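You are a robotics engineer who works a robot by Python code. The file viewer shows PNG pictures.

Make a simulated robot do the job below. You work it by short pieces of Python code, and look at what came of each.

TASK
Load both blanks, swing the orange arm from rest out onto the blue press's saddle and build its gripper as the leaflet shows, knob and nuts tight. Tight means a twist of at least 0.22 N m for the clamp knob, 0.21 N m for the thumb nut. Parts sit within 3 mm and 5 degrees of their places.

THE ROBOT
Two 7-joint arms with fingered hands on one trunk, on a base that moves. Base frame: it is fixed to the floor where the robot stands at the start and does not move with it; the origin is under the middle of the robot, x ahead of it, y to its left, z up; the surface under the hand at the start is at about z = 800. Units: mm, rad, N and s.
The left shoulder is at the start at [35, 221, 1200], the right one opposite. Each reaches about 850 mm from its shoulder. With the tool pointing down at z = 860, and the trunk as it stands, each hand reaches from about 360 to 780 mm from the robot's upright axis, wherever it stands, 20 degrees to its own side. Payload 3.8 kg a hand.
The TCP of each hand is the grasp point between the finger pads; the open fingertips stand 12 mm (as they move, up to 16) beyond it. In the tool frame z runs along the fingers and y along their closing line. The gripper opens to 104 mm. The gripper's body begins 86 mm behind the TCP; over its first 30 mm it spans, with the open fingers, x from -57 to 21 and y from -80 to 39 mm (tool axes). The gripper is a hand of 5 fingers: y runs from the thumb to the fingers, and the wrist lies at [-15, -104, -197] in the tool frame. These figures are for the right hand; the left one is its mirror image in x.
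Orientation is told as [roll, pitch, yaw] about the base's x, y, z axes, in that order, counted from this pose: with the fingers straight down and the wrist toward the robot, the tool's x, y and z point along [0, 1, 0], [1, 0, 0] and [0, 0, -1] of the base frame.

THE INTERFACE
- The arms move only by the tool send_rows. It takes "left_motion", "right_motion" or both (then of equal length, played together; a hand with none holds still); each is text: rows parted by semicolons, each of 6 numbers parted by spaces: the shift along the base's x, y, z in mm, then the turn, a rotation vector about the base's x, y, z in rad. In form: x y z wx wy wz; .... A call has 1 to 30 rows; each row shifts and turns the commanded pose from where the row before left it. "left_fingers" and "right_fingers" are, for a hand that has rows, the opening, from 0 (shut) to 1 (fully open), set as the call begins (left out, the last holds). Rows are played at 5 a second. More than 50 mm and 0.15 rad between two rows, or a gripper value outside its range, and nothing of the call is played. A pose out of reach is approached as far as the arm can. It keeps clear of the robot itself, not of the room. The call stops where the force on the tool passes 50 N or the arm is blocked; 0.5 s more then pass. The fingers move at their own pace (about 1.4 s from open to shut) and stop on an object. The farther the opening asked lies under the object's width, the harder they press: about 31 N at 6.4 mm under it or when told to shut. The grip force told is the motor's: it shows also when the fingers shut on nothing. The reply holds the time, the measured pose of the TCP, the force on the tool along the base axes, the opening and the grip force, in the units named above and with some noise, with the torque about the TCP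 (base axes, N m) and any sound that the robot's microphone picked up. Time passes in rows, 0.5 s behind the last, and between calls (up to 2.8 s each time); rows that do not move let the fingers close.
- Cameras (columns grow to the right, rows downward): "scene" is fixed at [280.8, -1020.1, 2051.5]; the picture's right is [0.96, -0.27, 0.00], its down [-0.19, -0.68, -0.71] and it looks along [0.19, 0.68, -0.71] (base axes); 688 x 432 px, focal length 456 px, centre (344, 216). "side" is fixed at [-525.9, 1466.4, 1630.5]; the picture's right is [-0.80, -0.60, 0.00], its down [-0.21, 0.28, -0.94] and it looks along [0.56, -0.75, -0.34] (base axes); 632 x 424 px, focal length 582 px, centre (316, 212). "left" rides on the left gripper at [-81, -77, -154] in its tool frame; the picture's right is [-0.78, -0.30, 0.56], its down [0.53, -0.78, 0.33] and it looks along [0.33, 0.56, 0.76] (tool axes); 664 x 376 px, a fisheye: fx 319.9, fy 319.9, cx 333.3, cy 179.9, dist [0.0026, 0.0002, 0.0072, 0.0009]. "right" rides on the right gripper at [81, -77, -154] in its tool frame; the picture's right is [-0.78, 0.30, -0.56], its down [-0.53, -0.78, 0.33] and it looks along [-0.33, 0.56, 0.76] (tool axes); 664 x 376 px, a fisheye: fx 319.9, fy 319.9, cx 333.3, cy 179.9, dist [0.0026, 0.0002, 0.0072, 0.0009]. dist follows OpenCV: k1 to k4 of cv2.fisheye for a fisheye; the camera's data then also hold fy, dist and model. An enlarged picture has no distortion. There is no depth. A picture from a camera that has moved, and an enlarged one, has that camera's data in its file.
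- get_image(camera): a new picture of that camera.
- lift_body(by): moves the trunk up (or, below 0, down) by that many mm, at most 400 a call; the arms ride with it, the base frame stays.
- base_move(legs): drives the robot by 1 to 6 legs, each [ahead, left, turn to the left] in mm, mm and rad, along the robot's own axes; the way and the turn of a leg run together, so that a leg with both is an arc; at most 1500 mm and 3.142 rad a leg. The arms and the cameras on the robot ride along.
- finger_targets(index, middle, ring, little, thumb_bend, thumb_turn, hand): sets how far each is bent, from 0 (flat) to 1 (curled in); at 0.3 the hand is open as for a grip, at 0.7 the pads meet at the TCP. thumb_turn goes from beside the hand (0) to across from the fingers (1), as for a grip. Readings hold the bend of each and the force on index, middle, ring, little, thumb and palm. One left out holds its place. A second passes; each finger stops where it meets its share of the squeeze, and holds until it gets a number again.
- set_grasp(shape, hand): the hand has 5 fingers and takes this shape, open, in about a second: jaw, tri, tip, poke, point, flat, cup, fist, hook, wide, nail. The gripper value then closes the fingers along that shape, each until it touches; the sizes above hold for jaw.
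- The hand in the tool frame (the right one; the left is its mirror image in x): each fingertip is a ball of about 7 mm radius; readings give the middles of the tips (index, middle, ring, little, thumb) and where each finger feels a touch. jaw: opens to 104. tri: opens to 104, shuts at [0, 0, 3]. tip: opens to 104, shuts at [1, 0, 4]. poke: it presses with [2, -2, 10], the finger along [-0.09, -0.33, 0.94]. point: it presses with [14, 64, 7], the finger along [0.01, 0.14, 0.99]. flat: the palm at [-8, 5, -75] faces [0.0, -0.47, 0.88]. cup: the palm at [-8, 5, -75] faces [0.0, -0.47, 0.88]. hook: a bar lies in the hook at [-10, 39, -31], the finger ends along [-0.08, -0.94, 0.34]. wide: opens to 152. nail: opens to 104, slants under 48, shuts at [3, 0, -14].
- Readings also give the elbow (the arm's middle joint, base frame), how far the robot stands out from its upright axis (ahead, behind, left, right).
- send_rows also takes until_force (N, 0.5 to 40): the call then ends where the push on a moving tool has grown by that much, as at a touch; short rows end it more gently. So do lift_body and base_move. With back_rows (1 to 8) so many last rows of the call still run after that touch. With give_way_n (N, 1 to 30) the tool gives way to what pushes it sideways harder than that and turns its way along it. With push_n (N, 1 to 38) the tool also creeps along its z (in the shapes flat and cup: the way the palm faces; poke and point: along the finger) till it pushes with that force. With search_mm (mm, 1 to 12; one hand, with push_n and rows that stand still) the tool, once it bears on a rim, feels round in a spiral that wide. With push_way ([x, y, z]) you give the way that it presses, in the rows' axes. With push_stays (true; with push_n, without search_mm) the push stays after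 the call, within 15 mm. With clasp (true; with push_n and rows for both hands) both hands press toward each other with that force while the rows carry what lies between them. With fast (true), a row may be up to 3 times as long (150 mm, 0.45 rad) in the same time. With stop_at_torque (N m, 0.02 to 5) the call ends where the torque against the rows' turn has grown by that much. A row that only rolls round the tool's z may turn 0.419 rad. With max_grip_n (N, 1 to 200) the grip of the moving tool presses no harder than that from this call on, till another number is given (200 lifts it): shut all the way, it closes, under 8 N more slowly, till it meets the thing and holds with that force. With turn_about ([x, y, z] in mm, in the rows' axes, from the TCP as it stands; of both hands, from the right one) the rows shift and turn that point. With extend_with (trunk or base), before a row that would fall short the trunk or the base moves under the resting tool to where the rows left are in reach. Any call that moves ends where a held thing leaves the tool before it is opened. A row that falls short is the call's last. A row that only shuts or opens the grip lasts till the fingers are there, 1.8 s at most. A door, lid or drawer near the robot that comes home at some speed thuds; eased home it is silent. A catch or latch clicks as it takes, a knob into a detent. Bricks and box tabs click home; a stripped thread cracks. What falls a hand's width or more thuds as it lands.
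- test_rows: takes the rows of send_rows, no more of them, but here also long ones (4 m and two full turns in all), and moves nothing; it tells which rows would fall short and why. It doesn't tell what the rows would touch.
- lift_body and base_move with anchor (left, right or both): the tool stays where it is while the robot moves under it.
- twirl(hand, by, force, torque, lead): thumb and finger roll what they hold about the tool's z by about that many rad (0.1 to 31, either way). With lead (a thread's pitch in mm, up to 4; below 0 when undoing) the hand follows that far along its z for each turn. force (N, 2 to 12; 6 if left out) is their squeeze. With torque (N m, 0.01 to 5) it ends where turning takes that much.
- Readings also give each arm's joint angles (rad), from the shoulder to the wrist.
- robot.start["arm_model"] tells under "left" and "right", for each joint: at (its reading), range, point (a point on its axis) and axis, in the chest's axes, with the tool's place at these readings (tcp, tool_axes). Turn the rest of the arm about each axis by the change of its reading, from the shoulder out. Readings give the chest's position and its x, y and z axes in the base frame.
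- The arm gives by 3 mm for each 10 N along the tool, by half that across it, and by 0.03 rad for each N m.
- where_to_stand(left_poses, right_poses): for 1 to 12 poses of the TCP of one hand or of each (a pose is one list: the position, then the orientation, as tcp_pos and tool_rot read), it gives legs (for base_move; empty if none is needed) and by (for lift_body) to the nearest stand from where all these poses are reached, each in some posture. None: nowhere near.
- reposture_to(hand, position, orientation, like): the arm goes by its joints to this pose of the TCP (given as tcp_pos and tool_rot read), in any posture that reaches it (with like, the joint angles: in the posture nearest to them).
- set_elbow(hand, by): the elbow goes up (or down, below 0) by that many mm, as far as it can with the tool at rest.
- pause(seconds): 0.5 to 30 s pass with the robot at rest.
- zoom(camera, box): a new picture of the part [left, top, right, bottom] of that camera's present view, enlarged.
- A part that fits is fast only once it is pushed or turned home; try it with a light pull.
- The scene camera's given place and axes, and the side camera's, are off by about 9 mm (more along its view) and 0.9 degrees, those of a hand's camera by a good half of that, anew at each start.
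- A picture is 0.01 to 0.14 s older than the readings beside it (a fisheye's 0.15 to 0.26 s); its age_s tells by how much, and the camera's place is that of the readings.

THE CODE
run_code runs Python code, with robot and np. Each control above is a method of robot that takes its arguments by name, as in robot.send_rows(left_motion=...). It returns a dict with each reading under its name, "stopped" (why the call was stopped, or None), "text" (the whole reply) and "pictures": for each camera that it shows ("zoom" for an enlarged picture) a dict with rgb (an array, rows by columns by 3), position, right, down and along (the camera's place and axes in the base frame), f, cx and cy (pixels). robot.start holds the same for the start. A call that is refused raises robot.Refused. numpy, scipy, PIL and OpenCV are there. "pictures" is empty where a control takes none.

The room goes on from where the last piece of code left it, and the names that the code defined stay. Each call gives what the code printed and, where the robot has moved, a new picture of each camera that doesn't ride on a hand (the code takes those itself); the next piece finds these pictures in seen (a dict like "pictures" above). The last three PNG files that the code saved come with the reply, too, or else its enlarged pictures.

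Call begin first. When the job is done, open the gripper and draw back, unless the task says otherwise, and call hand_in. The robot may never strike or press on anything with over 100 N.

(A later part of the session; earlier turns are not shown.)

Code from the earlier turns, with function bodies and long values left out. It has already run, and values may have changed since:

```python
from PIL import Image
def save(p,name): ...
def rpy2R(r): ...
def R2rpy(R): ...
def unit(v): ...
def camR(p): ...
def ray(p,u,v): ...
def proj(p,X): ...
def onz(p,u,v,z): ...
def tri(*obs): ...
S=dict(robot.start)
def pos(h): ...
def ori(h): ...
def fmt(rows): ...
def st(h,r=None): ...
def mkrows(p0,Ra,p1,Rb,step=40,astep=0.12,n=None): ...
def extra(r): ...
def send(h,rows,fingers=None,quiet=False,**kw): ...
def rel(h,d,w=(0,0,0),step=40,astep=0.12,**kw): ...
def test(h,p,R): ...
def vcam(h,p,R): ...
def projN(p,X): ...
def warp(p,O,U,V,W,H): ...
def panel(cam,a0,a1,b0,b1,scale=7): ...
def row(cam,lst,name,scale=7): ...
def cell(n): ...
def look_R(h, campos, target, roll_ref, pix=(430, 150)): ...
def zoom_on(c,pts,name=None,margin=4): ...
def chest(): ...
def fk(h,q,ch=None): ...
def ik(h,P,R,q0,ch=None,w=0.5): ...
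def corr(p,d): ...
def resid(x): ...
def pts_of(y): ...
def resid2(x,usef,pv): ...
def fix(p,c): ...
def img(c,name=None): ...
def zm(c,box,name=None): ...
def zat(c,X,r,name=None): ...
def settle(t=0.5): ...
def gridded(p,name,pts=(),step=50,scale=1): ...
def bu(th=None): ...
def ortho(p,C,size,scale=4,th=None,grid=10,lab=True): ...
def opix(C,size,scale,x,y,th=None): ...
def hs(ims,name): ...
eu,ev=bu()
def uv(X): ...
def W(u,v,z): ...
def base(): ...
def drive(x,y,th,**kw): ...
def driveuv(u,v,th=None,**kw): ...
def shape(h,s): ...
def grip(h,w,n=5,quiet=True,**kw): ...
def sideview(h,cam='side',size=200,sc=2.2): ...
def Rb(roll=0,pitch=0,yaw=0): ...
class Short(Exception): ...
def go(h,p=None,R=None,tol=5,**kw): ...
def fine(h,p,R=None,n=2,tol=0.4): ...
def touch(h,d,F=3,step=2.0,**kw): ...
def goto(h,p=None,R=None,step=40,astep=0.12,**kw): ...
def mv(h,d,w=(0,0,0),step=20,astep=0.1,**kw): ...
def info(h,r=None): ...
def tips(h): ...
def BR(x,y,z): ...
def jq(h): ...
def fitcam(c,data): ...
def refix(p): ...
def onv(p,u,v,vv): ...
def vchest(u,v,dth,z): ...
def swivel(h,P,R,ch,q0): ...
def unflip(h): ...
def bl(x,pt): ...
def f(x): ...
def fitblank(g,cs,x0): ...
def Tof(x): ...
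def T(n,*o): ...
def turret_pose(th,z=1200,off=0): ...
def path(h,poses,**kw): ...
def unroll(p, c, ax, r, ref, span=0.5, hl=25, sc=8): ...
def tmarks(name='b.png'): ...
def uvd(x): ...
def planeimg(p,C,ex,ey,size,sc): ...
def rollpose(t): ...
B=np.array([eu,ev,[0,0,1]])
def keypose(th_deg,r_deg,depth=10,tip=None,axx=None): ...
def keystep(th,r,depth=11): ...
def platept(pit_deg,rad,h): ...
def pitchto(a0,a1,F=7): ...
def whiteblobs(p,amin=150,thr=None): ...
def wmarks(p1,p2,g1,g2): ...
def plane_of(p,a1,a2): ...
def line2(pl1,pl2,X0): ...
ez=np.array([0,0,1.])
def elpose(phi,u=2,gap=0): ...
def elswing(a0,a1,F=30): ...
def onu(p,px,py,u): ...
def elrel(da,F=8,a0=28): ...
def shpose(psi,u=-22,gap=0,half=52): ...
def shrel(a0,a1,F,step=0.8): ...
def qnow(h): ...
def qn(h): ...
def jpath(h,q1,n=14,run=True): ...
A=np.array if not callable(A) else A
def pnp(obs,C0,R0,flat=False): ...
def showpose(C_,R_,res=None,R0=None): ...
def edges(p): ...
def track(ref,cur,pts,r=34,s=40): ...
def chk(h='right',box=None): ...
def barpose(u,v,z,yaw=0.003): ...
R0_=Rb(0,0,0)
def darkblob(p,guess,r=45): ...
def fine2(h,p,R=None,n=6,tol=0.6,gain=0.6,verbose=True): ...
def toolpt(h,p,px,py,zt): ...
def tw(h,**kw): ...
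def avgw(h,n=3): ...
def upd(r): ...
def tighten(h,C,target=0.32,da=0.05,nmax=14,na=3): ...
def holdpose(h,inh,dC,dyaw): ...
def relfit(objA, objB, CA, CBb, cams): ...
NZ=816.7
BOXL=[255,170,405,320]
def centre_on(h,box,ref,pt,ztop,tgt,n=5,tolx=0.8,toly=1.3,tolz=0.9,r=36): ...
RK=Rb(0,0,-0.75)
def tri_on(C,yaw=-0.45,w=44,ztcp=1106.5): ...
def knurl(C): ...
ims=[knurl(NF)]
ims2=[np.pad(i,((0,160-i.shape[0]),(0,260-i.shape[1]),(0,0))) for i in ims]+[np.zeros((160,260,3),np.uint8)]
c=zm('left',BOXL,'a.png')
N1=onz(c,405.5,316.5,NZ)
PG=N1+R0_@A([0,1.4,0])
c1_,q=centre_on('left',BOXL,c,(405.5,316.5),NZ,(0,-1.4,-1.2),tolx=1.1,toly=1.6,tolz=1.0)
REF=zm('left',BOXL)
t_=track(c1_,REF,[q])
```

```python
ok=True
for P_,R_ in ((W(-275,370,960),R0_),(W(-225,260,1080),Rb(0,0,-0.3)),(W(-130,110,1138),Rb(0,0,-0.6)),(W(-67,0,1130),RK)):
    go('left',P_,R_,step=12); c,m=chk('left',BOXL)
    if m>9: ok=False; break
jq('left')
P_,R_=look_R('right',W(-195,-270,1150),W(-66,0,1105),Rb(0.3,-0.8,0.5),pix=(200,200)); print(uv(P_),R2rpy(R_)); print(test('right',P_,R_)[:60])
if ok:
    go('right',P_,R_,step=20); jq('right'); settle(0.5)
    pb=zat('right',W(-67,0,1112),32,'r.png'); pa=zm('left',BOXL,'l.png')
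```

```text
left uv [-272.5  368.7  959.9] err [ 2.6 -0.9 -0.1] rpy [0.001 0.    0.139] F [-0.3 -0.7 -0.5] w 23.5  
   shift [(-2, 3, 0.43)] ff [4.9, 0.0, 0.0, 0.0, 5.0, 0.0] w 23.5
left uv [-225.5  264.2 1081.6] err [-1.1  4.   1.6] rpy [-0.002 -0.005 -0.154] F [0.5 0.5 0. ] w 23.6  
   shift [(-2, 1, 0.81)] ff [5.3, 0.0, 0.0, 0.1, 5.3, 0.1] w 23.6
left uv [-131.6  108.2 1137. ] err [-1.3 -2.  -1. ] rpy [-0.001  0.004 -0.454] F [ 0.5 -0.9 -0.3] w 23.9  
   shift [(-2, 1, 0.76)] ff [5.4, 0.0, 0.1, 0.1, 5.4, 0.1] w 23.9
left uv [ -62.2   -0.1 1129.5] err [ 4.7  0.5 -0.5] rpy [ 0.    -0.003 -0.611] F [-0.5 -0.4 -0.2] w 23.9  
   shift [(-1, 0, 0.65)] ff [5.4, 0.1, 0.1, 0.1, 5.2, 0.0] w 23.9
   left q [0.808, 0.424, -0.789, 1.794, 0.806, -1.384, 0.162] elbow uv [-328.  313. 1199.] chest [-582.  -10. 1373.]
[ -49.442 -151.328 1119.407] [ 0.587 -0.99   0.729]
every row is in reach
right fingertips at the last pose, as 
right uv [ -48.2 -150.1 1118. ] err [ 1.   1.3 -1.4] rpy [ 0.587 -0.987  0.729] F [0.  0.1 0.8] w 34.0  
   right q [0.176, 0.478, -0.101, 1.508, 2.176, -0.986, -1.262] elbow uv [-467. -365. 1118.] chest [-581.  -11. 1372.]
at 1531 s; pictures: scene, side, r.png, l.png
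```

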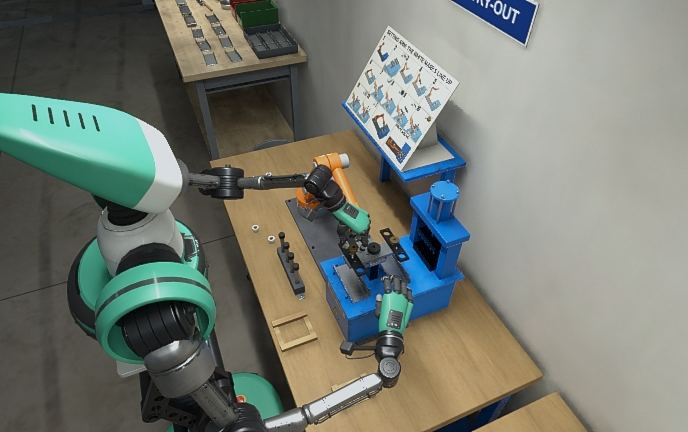

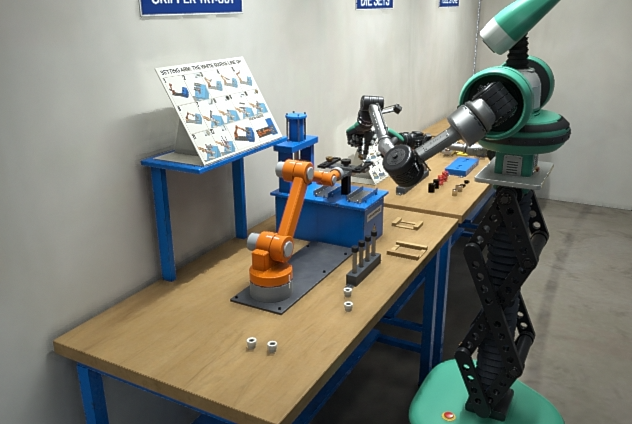

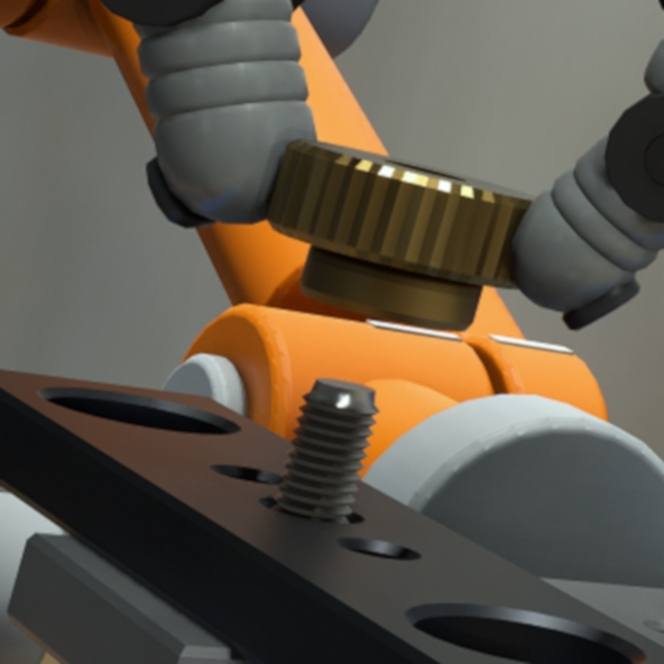

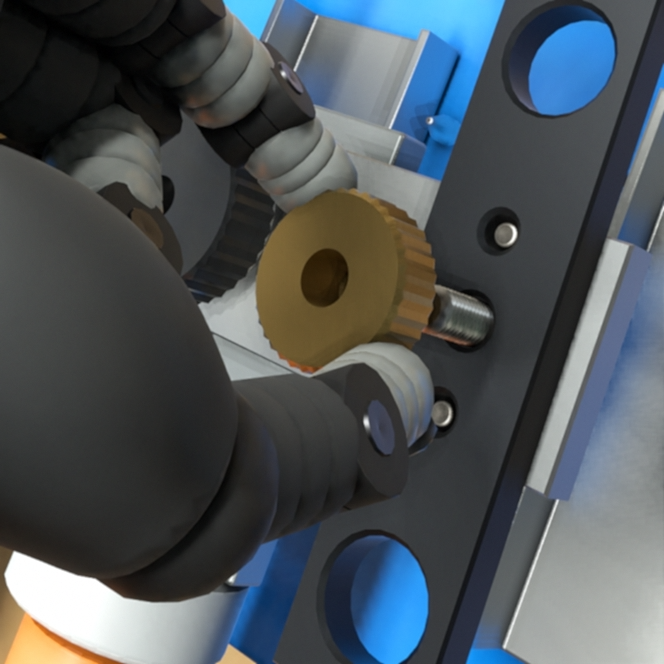

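```python
NT=T('nut top',(pb,423,170),(pa,325,277)); HC=T('centre hole',(pb,311,510),(pa,466,320)); HM=T('dowel hole',(pb,380,549),(pa,499,231))
al=pb['along'].copy(); al[2]=0; al=unit(al); rt=np.cross(al,ez)
hub=NT-16*ez-0.8*al+0.5*rt
d=((HC+HM+16*ev)/2)-hub; print('need',(B@d).round(1))
d[2]=-6.5; mv('left',d,step=3); settle(0.5)
pb=zat('right',W(-67,0,1106),28,'r.png'); pa=zm('left',BOXL,'l.png')
```

```text
nut top [ -63.4    1.8 1130.2] [0.1, 0.1]
centre hole [ -65.6    0.4 1091.6] [0.3, 0.3]
dowel hole [ -65.2  -15.6 1091.7] [0.1, 0.1]
need [ -1.8  -0.5 -22.5]
left uv [ -66.5    0.6 1123. ] rpy [ 0.002 -0.005 -0.611] F [-0.38 -0.12 -0.5 ] M [-0.02  0.   -0.01] w 23.9 g 5.8 ff [5.3, 0.0, 0.0, 0.0, 5.3, 0.0]
at 1533 s; pictures: scene, side, r.png, l.png
```

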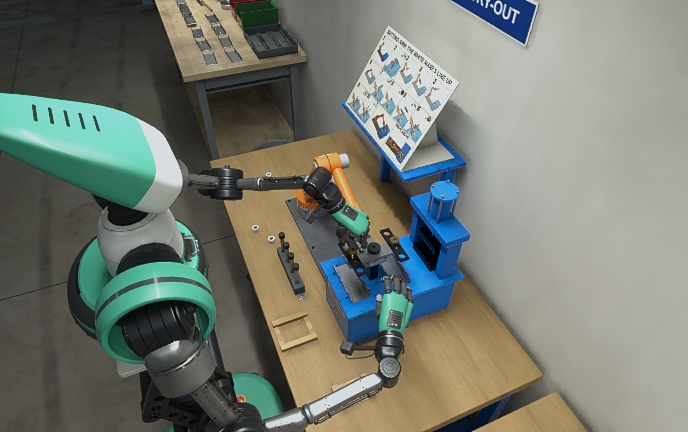

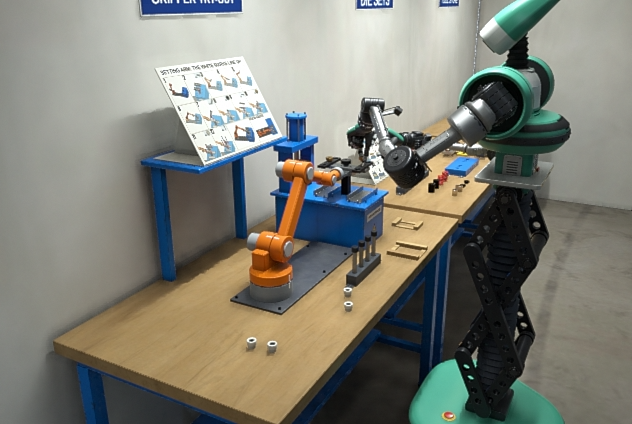

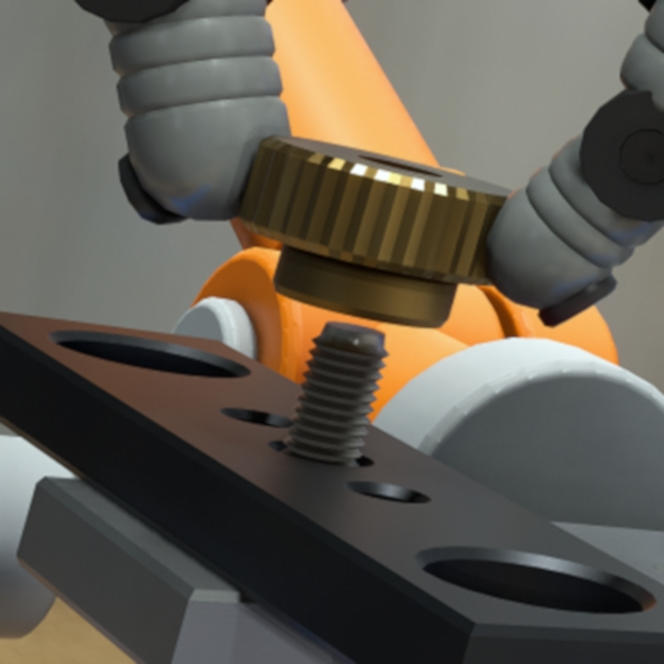

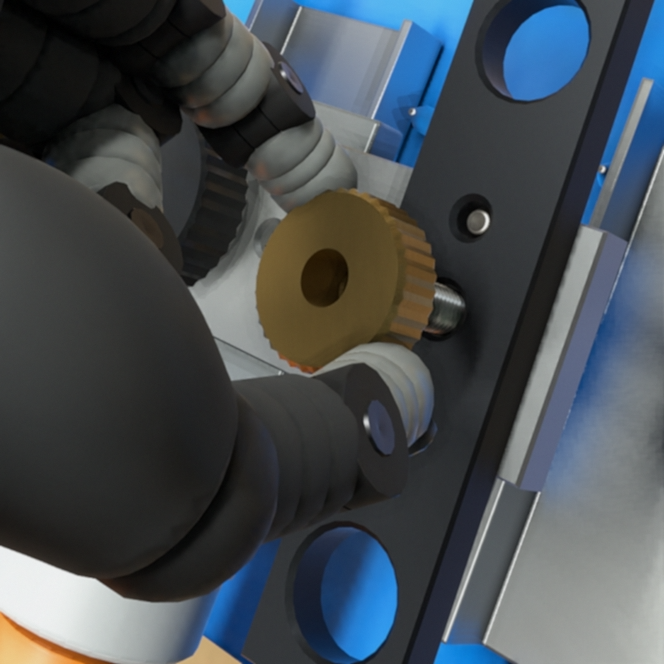

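```python
NT=T('nut top',(pb,401,167),(pa,325,277)); HC=T('centre hole',(pb,321,454),(pa,440,309)); HM=T('dowel hole',(pb,390,492),(pa,472,218))
hub=NT-16*ez-0.8*al+0.5*rt; d=((HC+HM+16*ev)/2)-hub; print('need',(B@d).round(1),'along',d@al,'lat',d@rt); d[2]=0
if np.linalg.norm(d)<1.6:
    touch('left',0.5*d-2.5*ez,F=2.5,step=0.7)
    touch('left',-13*ez,F=2.5,step=0.7); settle(0.7); info('left')
pb=zat('right',W(-67,0,1103),28,'r.png'); pa=zm('left',BOXL,'l.png')
```

```text
nut top [ -65.2    2.3 1123.6] [0.1, 0.1]
centre hole [ -65.8    0.7 1091.5] [0.0, 0.0]
dowel hole [ -65.2  -15.3 1091.7] [0.2, 0.2]
need [ -0.   -0.7 -16.1] along -0.5006723504033502 lat 0.48055437498957787
left touch uv [ -66.8   -0.3 1121.2] F [ 1.   0.6 -0.2] M [-0.03  0.03  0.01] ff [5.4, 0.1, 0.0, 0.0, 5.3, 0.0] None 
left touch uv [ -65.1   -0.3 1111.4] F [ 0.  -0.9  0.6] M [-0.01  0.    0.02] ff [4.4, 0.0, 0.1, 0.1, 4.0, 0.0] stopped in row 16 (left hand): the force on the tool changed by as much as was asked; the commanded pose now lies on the row's line, as far along as the tool got stopped in row 16 (left hand): the force on the tool changed by as much as was asked; the commanded pose now lies on the row's line, as far along as the tool got
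left uv [ -65.1   -0.3 1111.5] rpy [ 0.002 -0.005 -0.611] F [-0.1  0.5  0. ] M [0.01 0.02 0.03] w 23.4 g 5.7 ff [4.2, 0.0, 0.0, 0.0, 4.0, 0.0]
at 1539 s; pictures: scene, side, r.png, l.png
```

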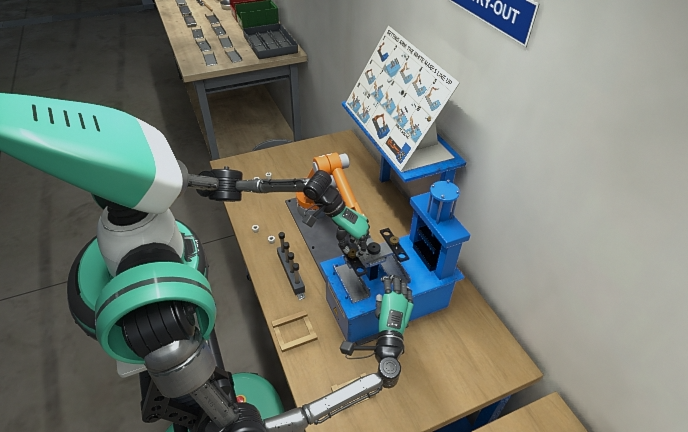

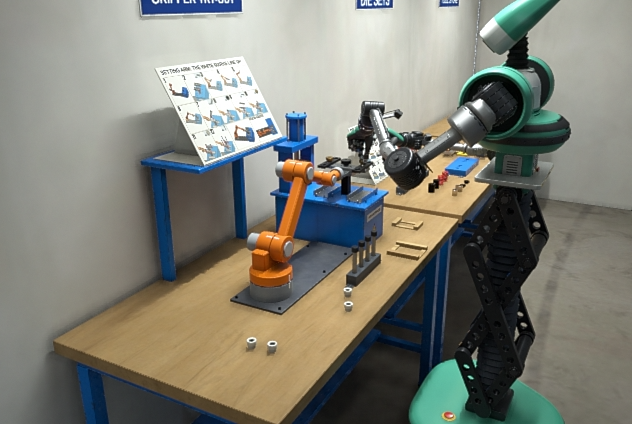

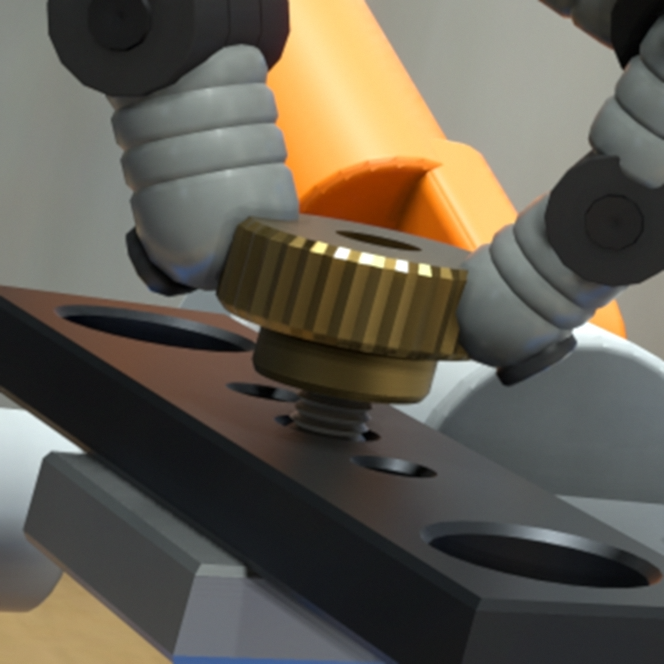

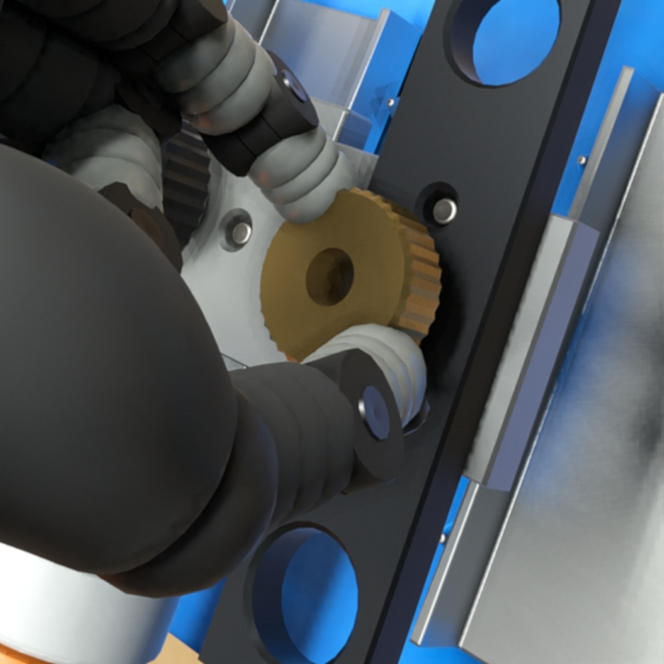

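```python
settle(0.5); info('left'); tips('left'); pa0=zm('left',BOXL)
grip('left',38,n=5); info('left'); settle(0.5)
pb=zat('right',W(-67,0,1103),28,'r.png'); pa=zm('left',BOXL); hs([pa0['rgb'],pa['rgb']],'a.png')
```

```text
left uv [ -65.1   -0.3 1111.5] rpy [ 0.002 -0.005 -0.611] F [ 0.4 -0.5 -0.1] M [0.01 0.   0.  ] w 23.4 g 5.9 ff [4.2, 0.1, 0.1, 0.0, 4.1, 0.0] 
  tips [[-0.6, 15.9, 2.7], [8.7, -3.5, -57.5], [25.5, -3.9, -66.1], [36.5, -6.4, -70.6], [0.2, -17.1, 2.0]] touch [[0.3, 13.2, 3.4], None, None, None, [0.1, -12.2, 1.9]]
left uv [ -65.4   -0.1 1111. ] rpy [ 0.002 -0.005 -0.611] F [-0.4  1.2  0.4] M [0. 0. 0.] w 39.0 g 0.1 ff [0.1, 0.0, 0.1, 0.0, 0.0, 0.1]
at 1542 s; pictures: scene, side, r.png, a.png
```

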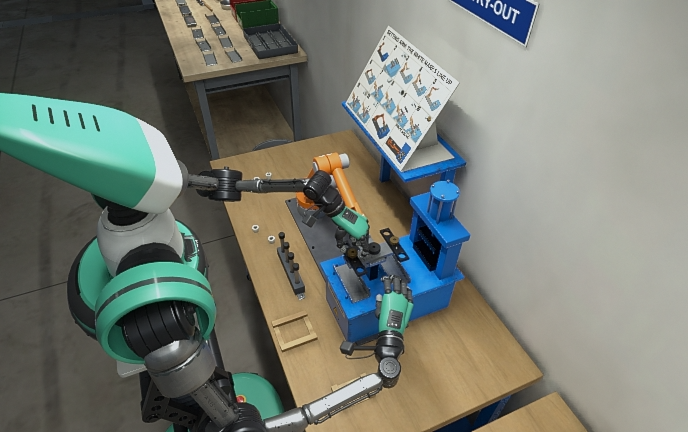

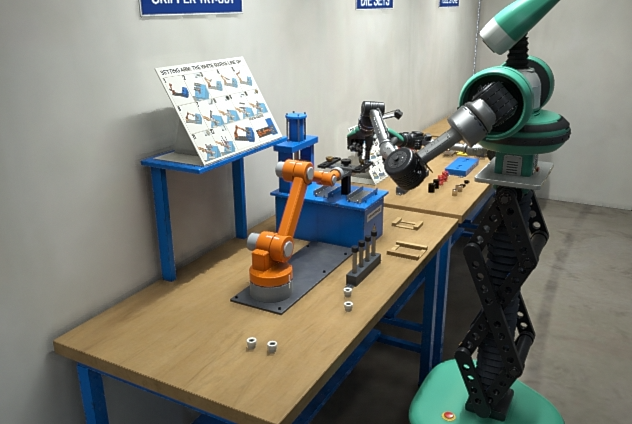

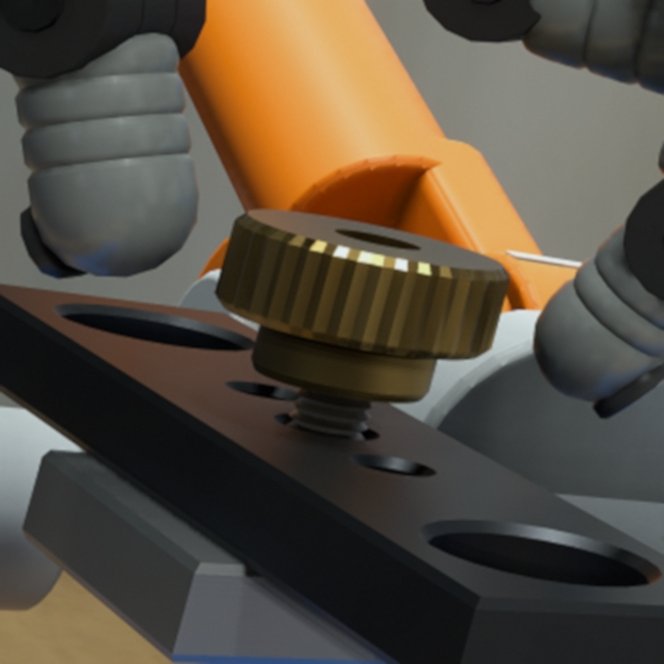

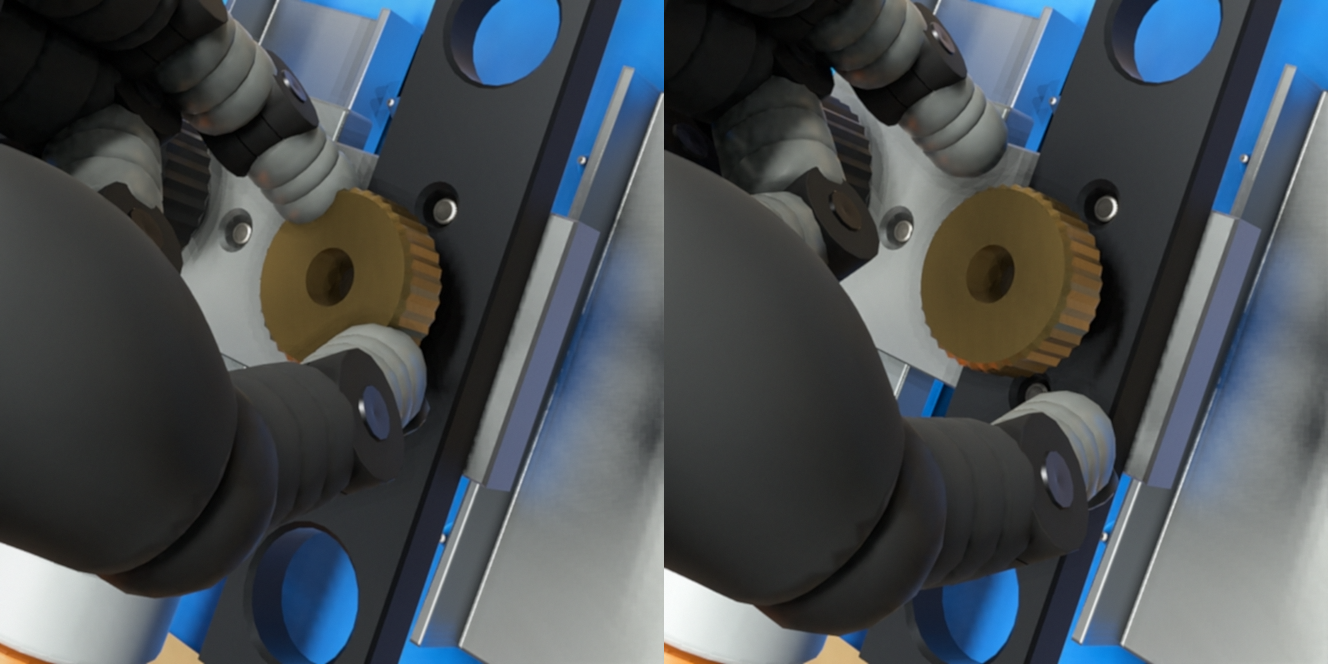

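```python
pb0=pb
r=tw('left',by=12.5,force=5,torque=0.12,lead=1.4); settle(0.5)
pb=zat('right',W(-67,0,1103),28); hs([pb0['rgb'],pb['rgb']],'a.png')
```

```text
twirl: fingers rolled: 12.444 | strokes: 20 stopped: None
left uv [ -66.1   -0.2 1107.8] rpy [ 0.002 -0.005 -0.611] F [ 0.4 -0.3 -0.6] M [0.03 0.02 0.02] w 36.0 g 0.1 ff [0.1, 0.0, 0.0, 0.0, 0.0, 0.0]
at 1584 s; pictures: scene, side, a.png
```

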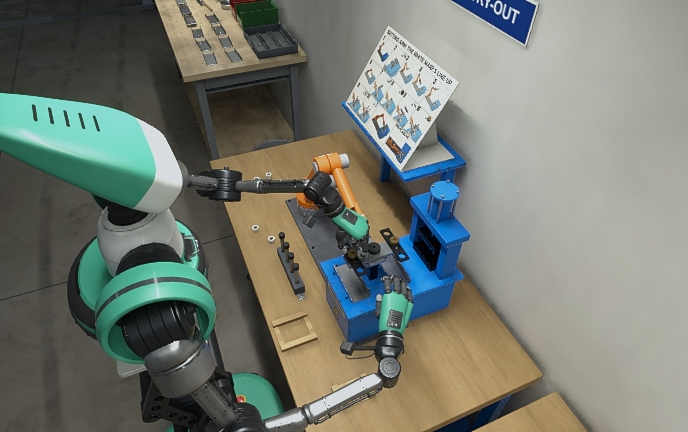

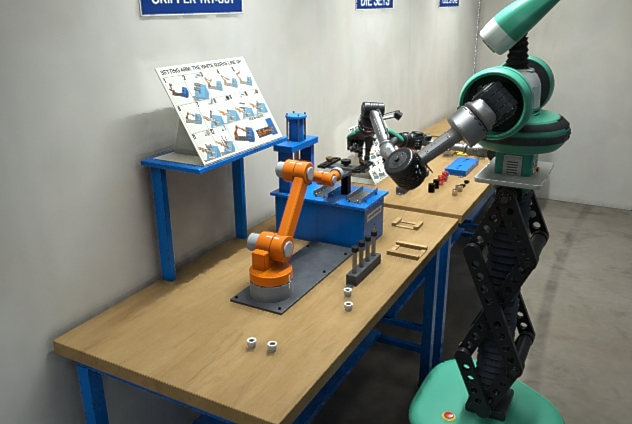

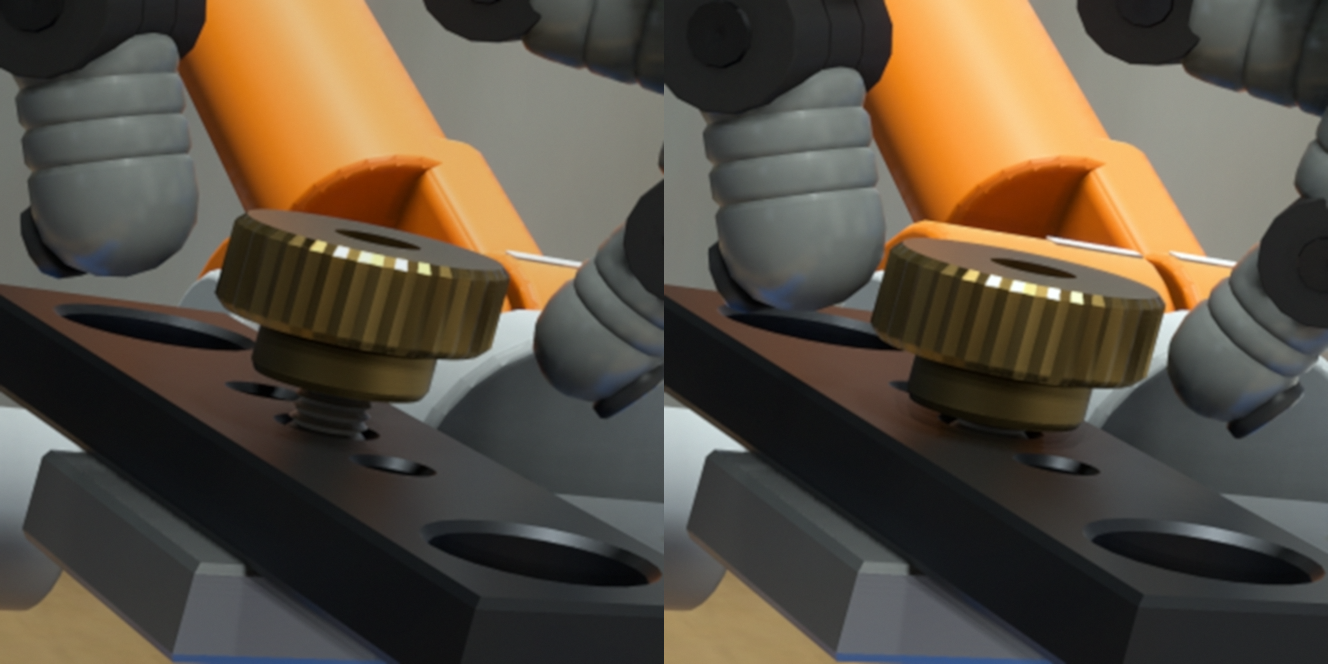

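```python
r=tw('left',by=12,force=6,torque=0.12,lead=1.4); settle(0.5)
pb=zat('right',W(-67,0,1103),28,'r.png'); jq('left')
```

```text
twirl: fingers rolled: 12.008 | strokes: 18 stopped: None
left uv [ -78.8    4.6 1110.8] rpy [ 0.003 -0.003 -2.159] F [-0.6 -0.7 -0.1] M [-0.02  0.02 -0.03] w 34.5 g 0.0 ff [0.0, 0.0, 0.0, 0.0, 0.1, 0.0] 
   left q [1.058, 0.159, -0.799, 1.065, 1.449, -1.848, -1.527] elbow uv [-276.  237. 1246.] chest [-581.  -11. 1371.]
at 1632 s; pictures: scene, side, r.png
```

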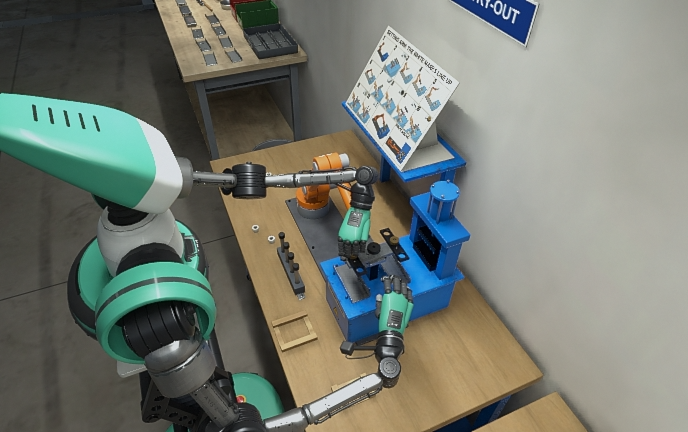

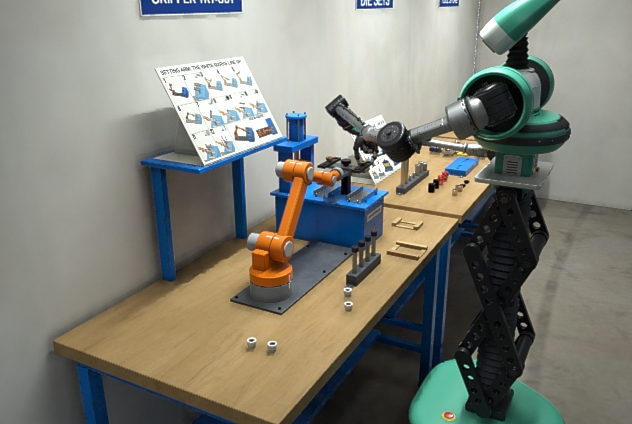

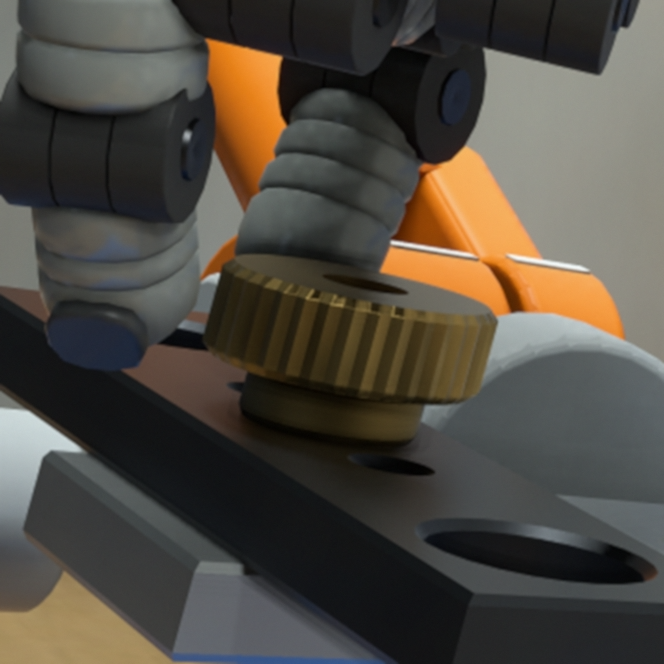

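```python
mv('left',[0,0,28],step=7)
Rk=Rb(0,0,-0.55); go('left',W(-66,1,1138),Rk,step=10); shape('left','tri'); grip('left',40,n=3); settle(0.5); jq('left')
pa=zm('left',BOXL,'l.png'); pb=zat('right',W(-66,0,1103),30,'r.png')
```

```text
left uv [ -79.4    5.3 1137.3] rpy [ 0.003 -0.003 -2.159] F [ 0.2  -0.27  0.27] M [-0.02 -0.01  0.  ] w 34.5 g 0.1 ff [0.1, 0.1, 0.0, 0.0, 0.0, 0.1] 
left uv [ -64.7    0.3 1136.8] err [ 1.4 -0.5 -1.2] rpy [-0.004 -0.003 -0.413] F [ 0.3 -0.5 -0.1] w 34.5  
   left q [0.876, 0.456, -0.883, 1.845, 0.728, -1.414, 0.447] elbow uv [-322.  318. 1212.] chest [-581.  -10. 1372.]
at 1640 s; pictures: scene, side, l.png, r.png
```

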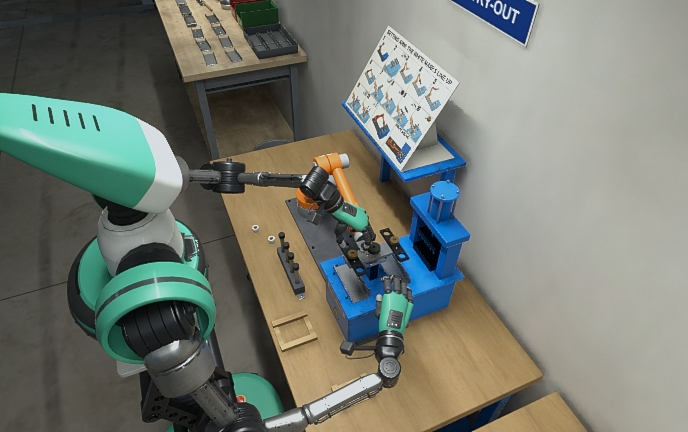

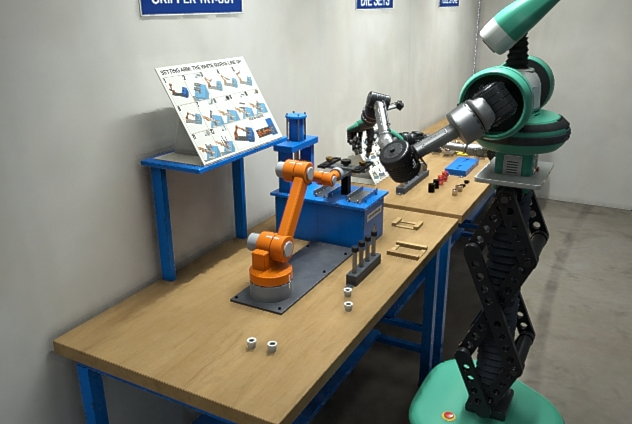

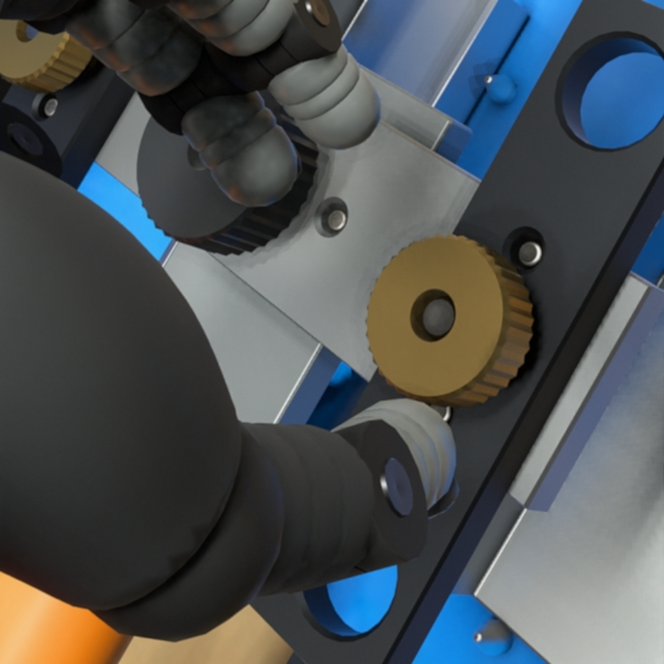

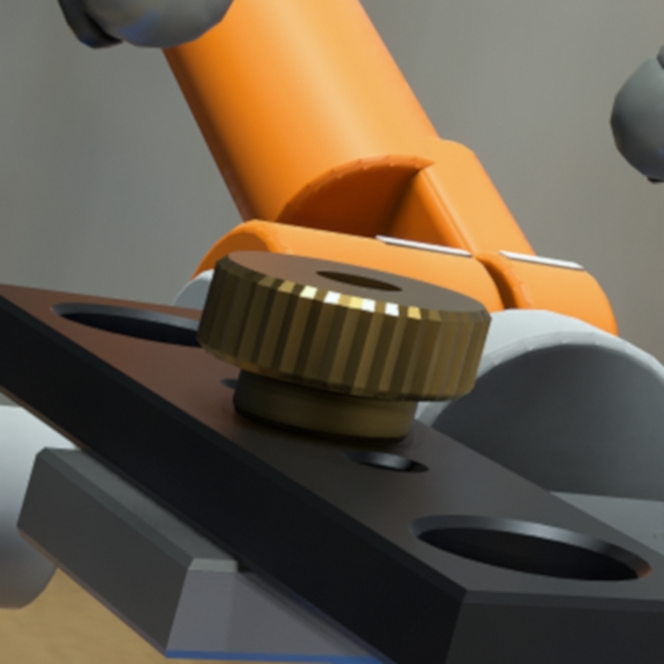

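```python
import inspect
print(uv(pos('left')))
```

```text
[ -64.758    0.542 1136.7  ]
at 1640 s; pictures: none, as the robot has not moved
```

```python
NN=T('nut',(pa,433,315),(pb,359,281)); PT=NN-Rk@A([0.5,-0.8,0]); PT[2]=NN[2]-1.2
print(uv(PT))
go('left',PT+18*ez,Rk,step=8); fine2('left',PT+18*ez,Rk)
touch('left',-18*ez,F=3,step=1.5)
fine2('left',PT,Rk)
settle(0.5)
a=zm('left',BOXL); b=zat('right',NN,45)
hs([a,b],'x.png') if 'hs' in globals() else None
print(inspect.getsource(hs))
```

```text
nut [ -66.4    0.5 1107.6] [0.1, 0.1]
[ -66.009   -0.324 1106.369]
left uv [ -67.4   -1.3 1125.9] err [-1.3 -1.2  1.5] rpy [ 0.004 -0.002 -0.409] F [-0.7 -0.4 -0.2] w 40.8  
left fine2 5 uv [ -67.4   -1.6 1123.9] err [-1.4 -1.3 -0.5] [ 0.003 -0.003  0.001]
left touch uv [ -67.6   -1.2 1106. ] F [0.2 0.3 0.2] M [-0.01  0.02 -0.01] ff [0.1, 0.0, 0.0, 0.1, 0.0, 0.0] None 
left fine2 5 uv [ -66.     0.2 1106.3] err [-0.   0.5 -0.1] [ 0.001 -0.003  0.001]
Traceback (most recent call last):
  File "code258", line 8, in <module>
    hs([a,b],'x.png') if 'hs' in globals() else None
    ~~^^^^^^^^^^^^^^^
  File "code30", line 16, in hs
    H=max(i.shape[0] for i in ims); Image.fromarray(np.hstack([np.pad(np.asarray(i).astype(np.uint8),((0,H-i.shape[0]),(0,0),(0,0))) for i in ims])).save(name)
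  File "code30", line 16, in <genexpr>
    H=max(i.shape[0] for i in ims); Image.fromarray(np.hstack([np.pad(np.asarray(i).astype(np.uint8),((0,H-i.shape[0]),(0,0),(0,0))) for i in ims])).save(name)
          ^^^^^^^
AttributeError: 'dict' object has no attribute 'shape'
at 1652 s; pictures: scene, side, 1996_zoom.png, 1998_zoom.png
```

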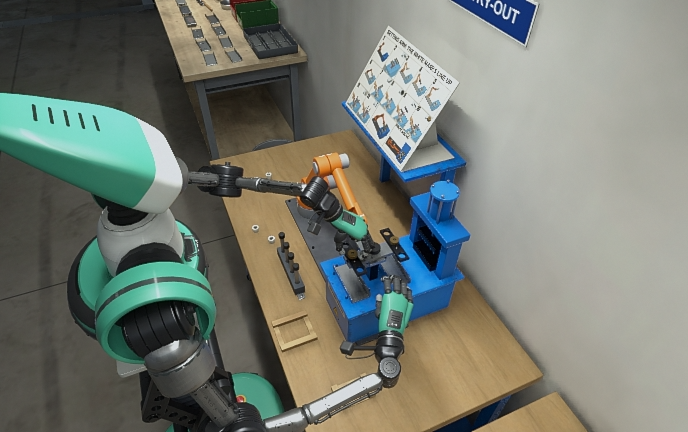

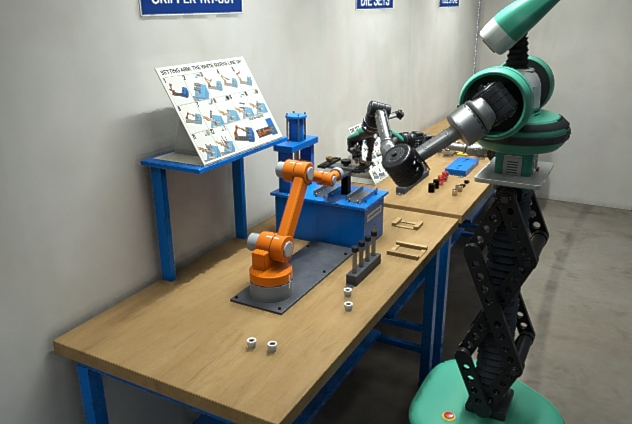

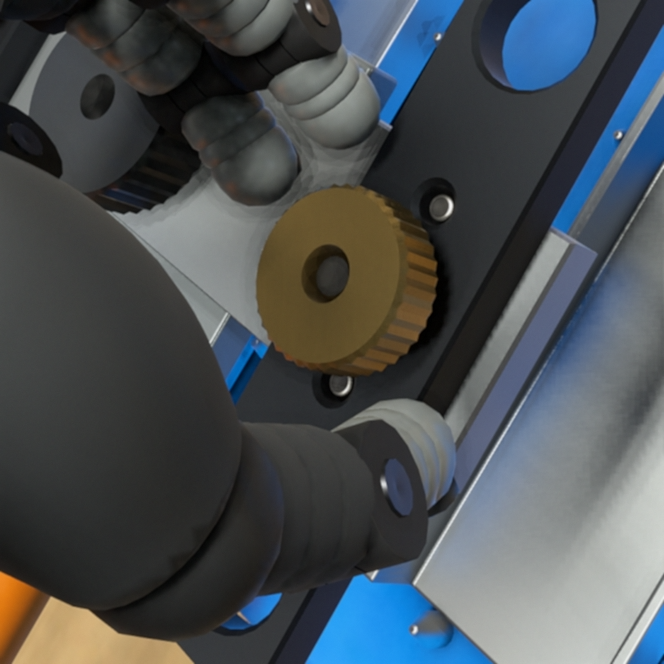

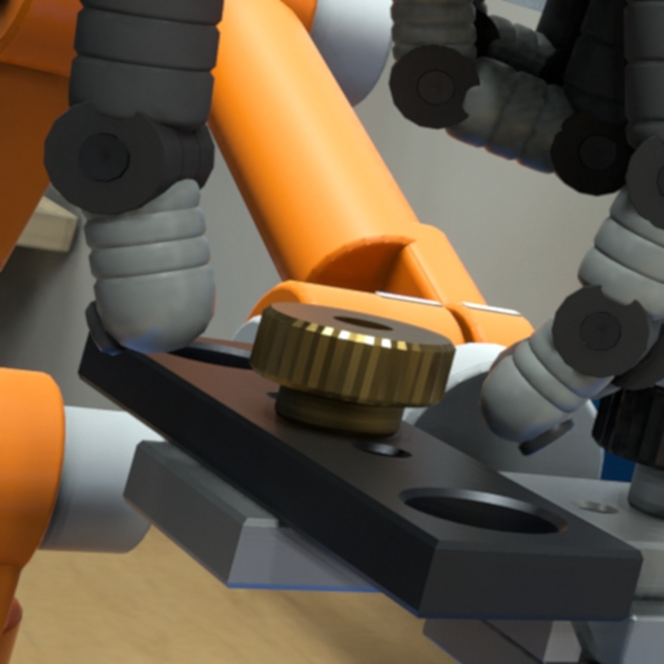

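```python
ks=[knurl(NN)]
grip('left',0,n=8,max_grip_n=200)
F,M=avgw('left',2); print(F,M,S['left_finger forces'],S['left_width'])
for i in range(3):
    tz=tighten('left',NN,target=9,nmax=1,da=0.07,na=3)
    ks.append(knurl(NN))
    if tz>0.28: break
hs(ks,'x.png')
```

```text
[ 0.15  1.35 -0.3 ] [ 0.01  -0.02  -0.015] [15.3, 24.1, 0.0, 0.0, 30.1, 0.1] 16.8
0.07 first 0.02 twist 0.039 F [ 1.9  3.1 -0.1] ff [14.7, 24.1, 0.1, 0.0, 30.3, 0.1] w 17.2 yaw -0.472 
0.07 first 0.07 twist 0.064 F [ 3.3  2.7 -0.7] ff [13.7, 25.5, 0.0, 0.0, 28.4, 0.1] w 17.2 yaw -0.542 
0.07 first 0.1 twist 0.12 F [3.  4.  0.1] ff [11.8, 25.9, 0.0, 0.0, 28.6, 0.1] w 16.8 yaw -0.609
at 1663 s; pictures: scene, side, x.png
```

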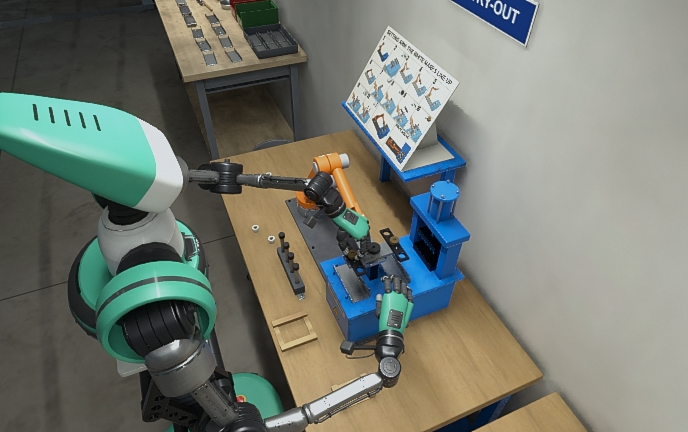

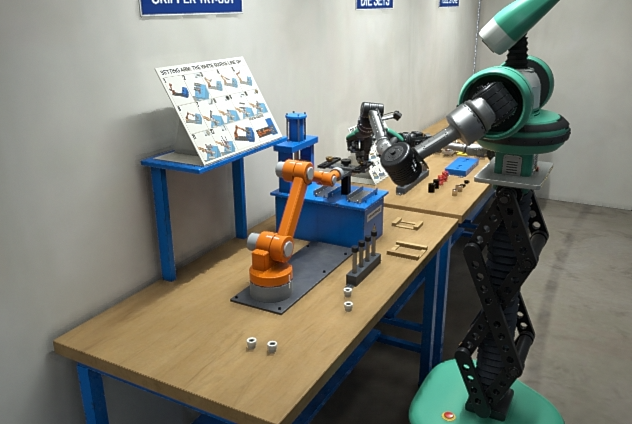

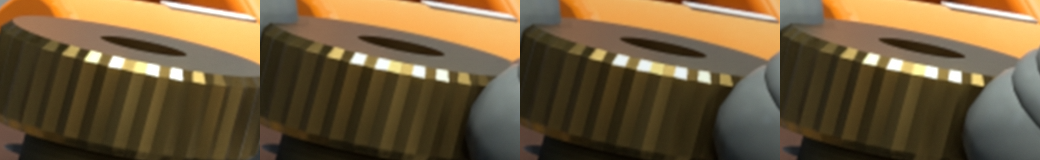

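```python
ks=[knurl(NN)]
for i in range(4):
    tz=tighten('left',NN,target=9,nmax=1,da=0.07,na=3)
    ks.append(knurl(NN))
    if tz>0.27: break
hs(ks,'x.png')
```

```text
0.07 first 0.15 twist 0.128 F [-1.9  3.8  0.5] ff [13.4, 24.1, 0.0, 0.0, 29.4, 0.0] w 16.3 yaw -0.682 
0.07 first 0.14 twist 0.158 F [-1.9  4.8  0.2] ff [13.5, 24.2, 0.0, 0.1, 29.8, 0.1] w 16.4 yaw -0.754 
0.07 first 0.15 twist 0.152 F [-1.9  4.4  0.1] ff [13.5, 24.0, 0.0, 0.0, 29.6, 0.0] w 16.4 yaw -0.822 
0.07 first 0.22 twist 0.163 F [-2.2  4.5  0.5] ff [13.5, 23.6, 0.0, 0.0, 30.0, 0.1] w 16.9 yaw -0.886
at 1672 s; pictures: scene, side, x.png
```

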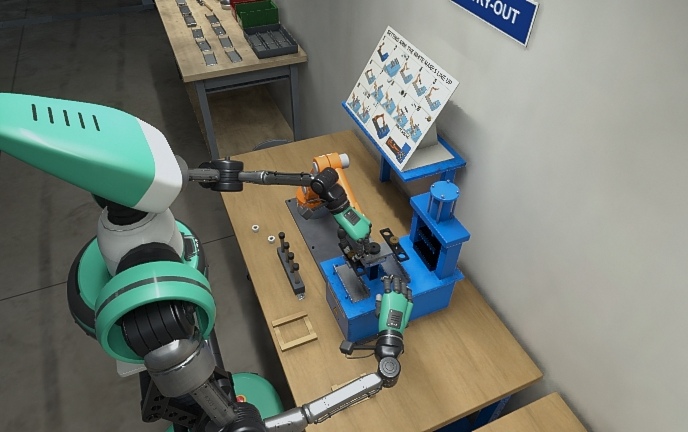

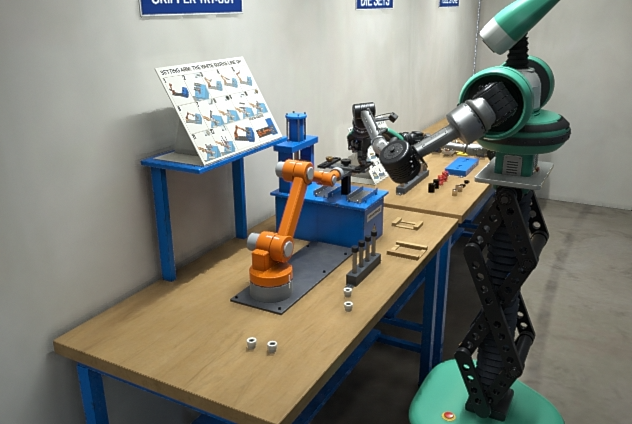

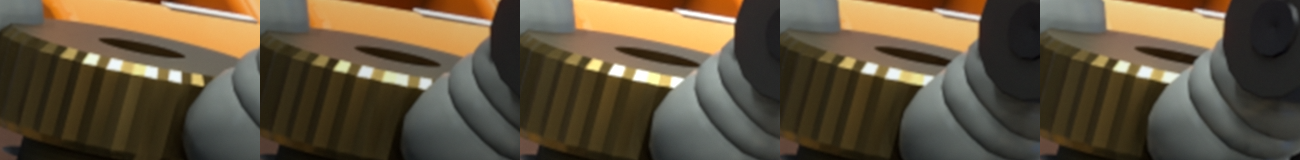

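```python
ks=[knurl(NN)]
for i in range(4):
    tz=tighten('left',NN,target=9,nmax=1,da=0.07,na=3)
    ks.append(knurl(NN))
    if tz>0.27: break
hs(ks,'x.png')
a=zm('left',BOXL,'a.png'); print(uv(pos('left')))
```

```text
0.07 first 0.16 twist 0.201 F [-1.4  4.2  0.2] ff [15.8, 29.4, 0.1, 0.0, 31.8, 0.0] w 17.6 yaw -0.962 
0.07 first -0.03 twist 0.119 F [-1.5  3.2 -1.2] ff [16.0, 21.9, 0.1, 0.0, 29.1, 0.1] w 16.8 yaw -1.031 
0.07 first 0.17 twist 0.182 F [-0.3  3.9  0.2] ff [14.7, 21.3, 0.0, 0.0, 29.6, 0.0] w 17.0 yaw -1.098 
0.07 first 0.19 twist 0.233 F [-0.6  3.5  0.1] ff [14.1, 22.4, 0.1, 0.0, 29.2, 0.0] w 16.7 yaw -1.174 
[ -65.664    1.276 1107.   ]
at 1681 s; pictures: scene, side, x.png, a.png
```

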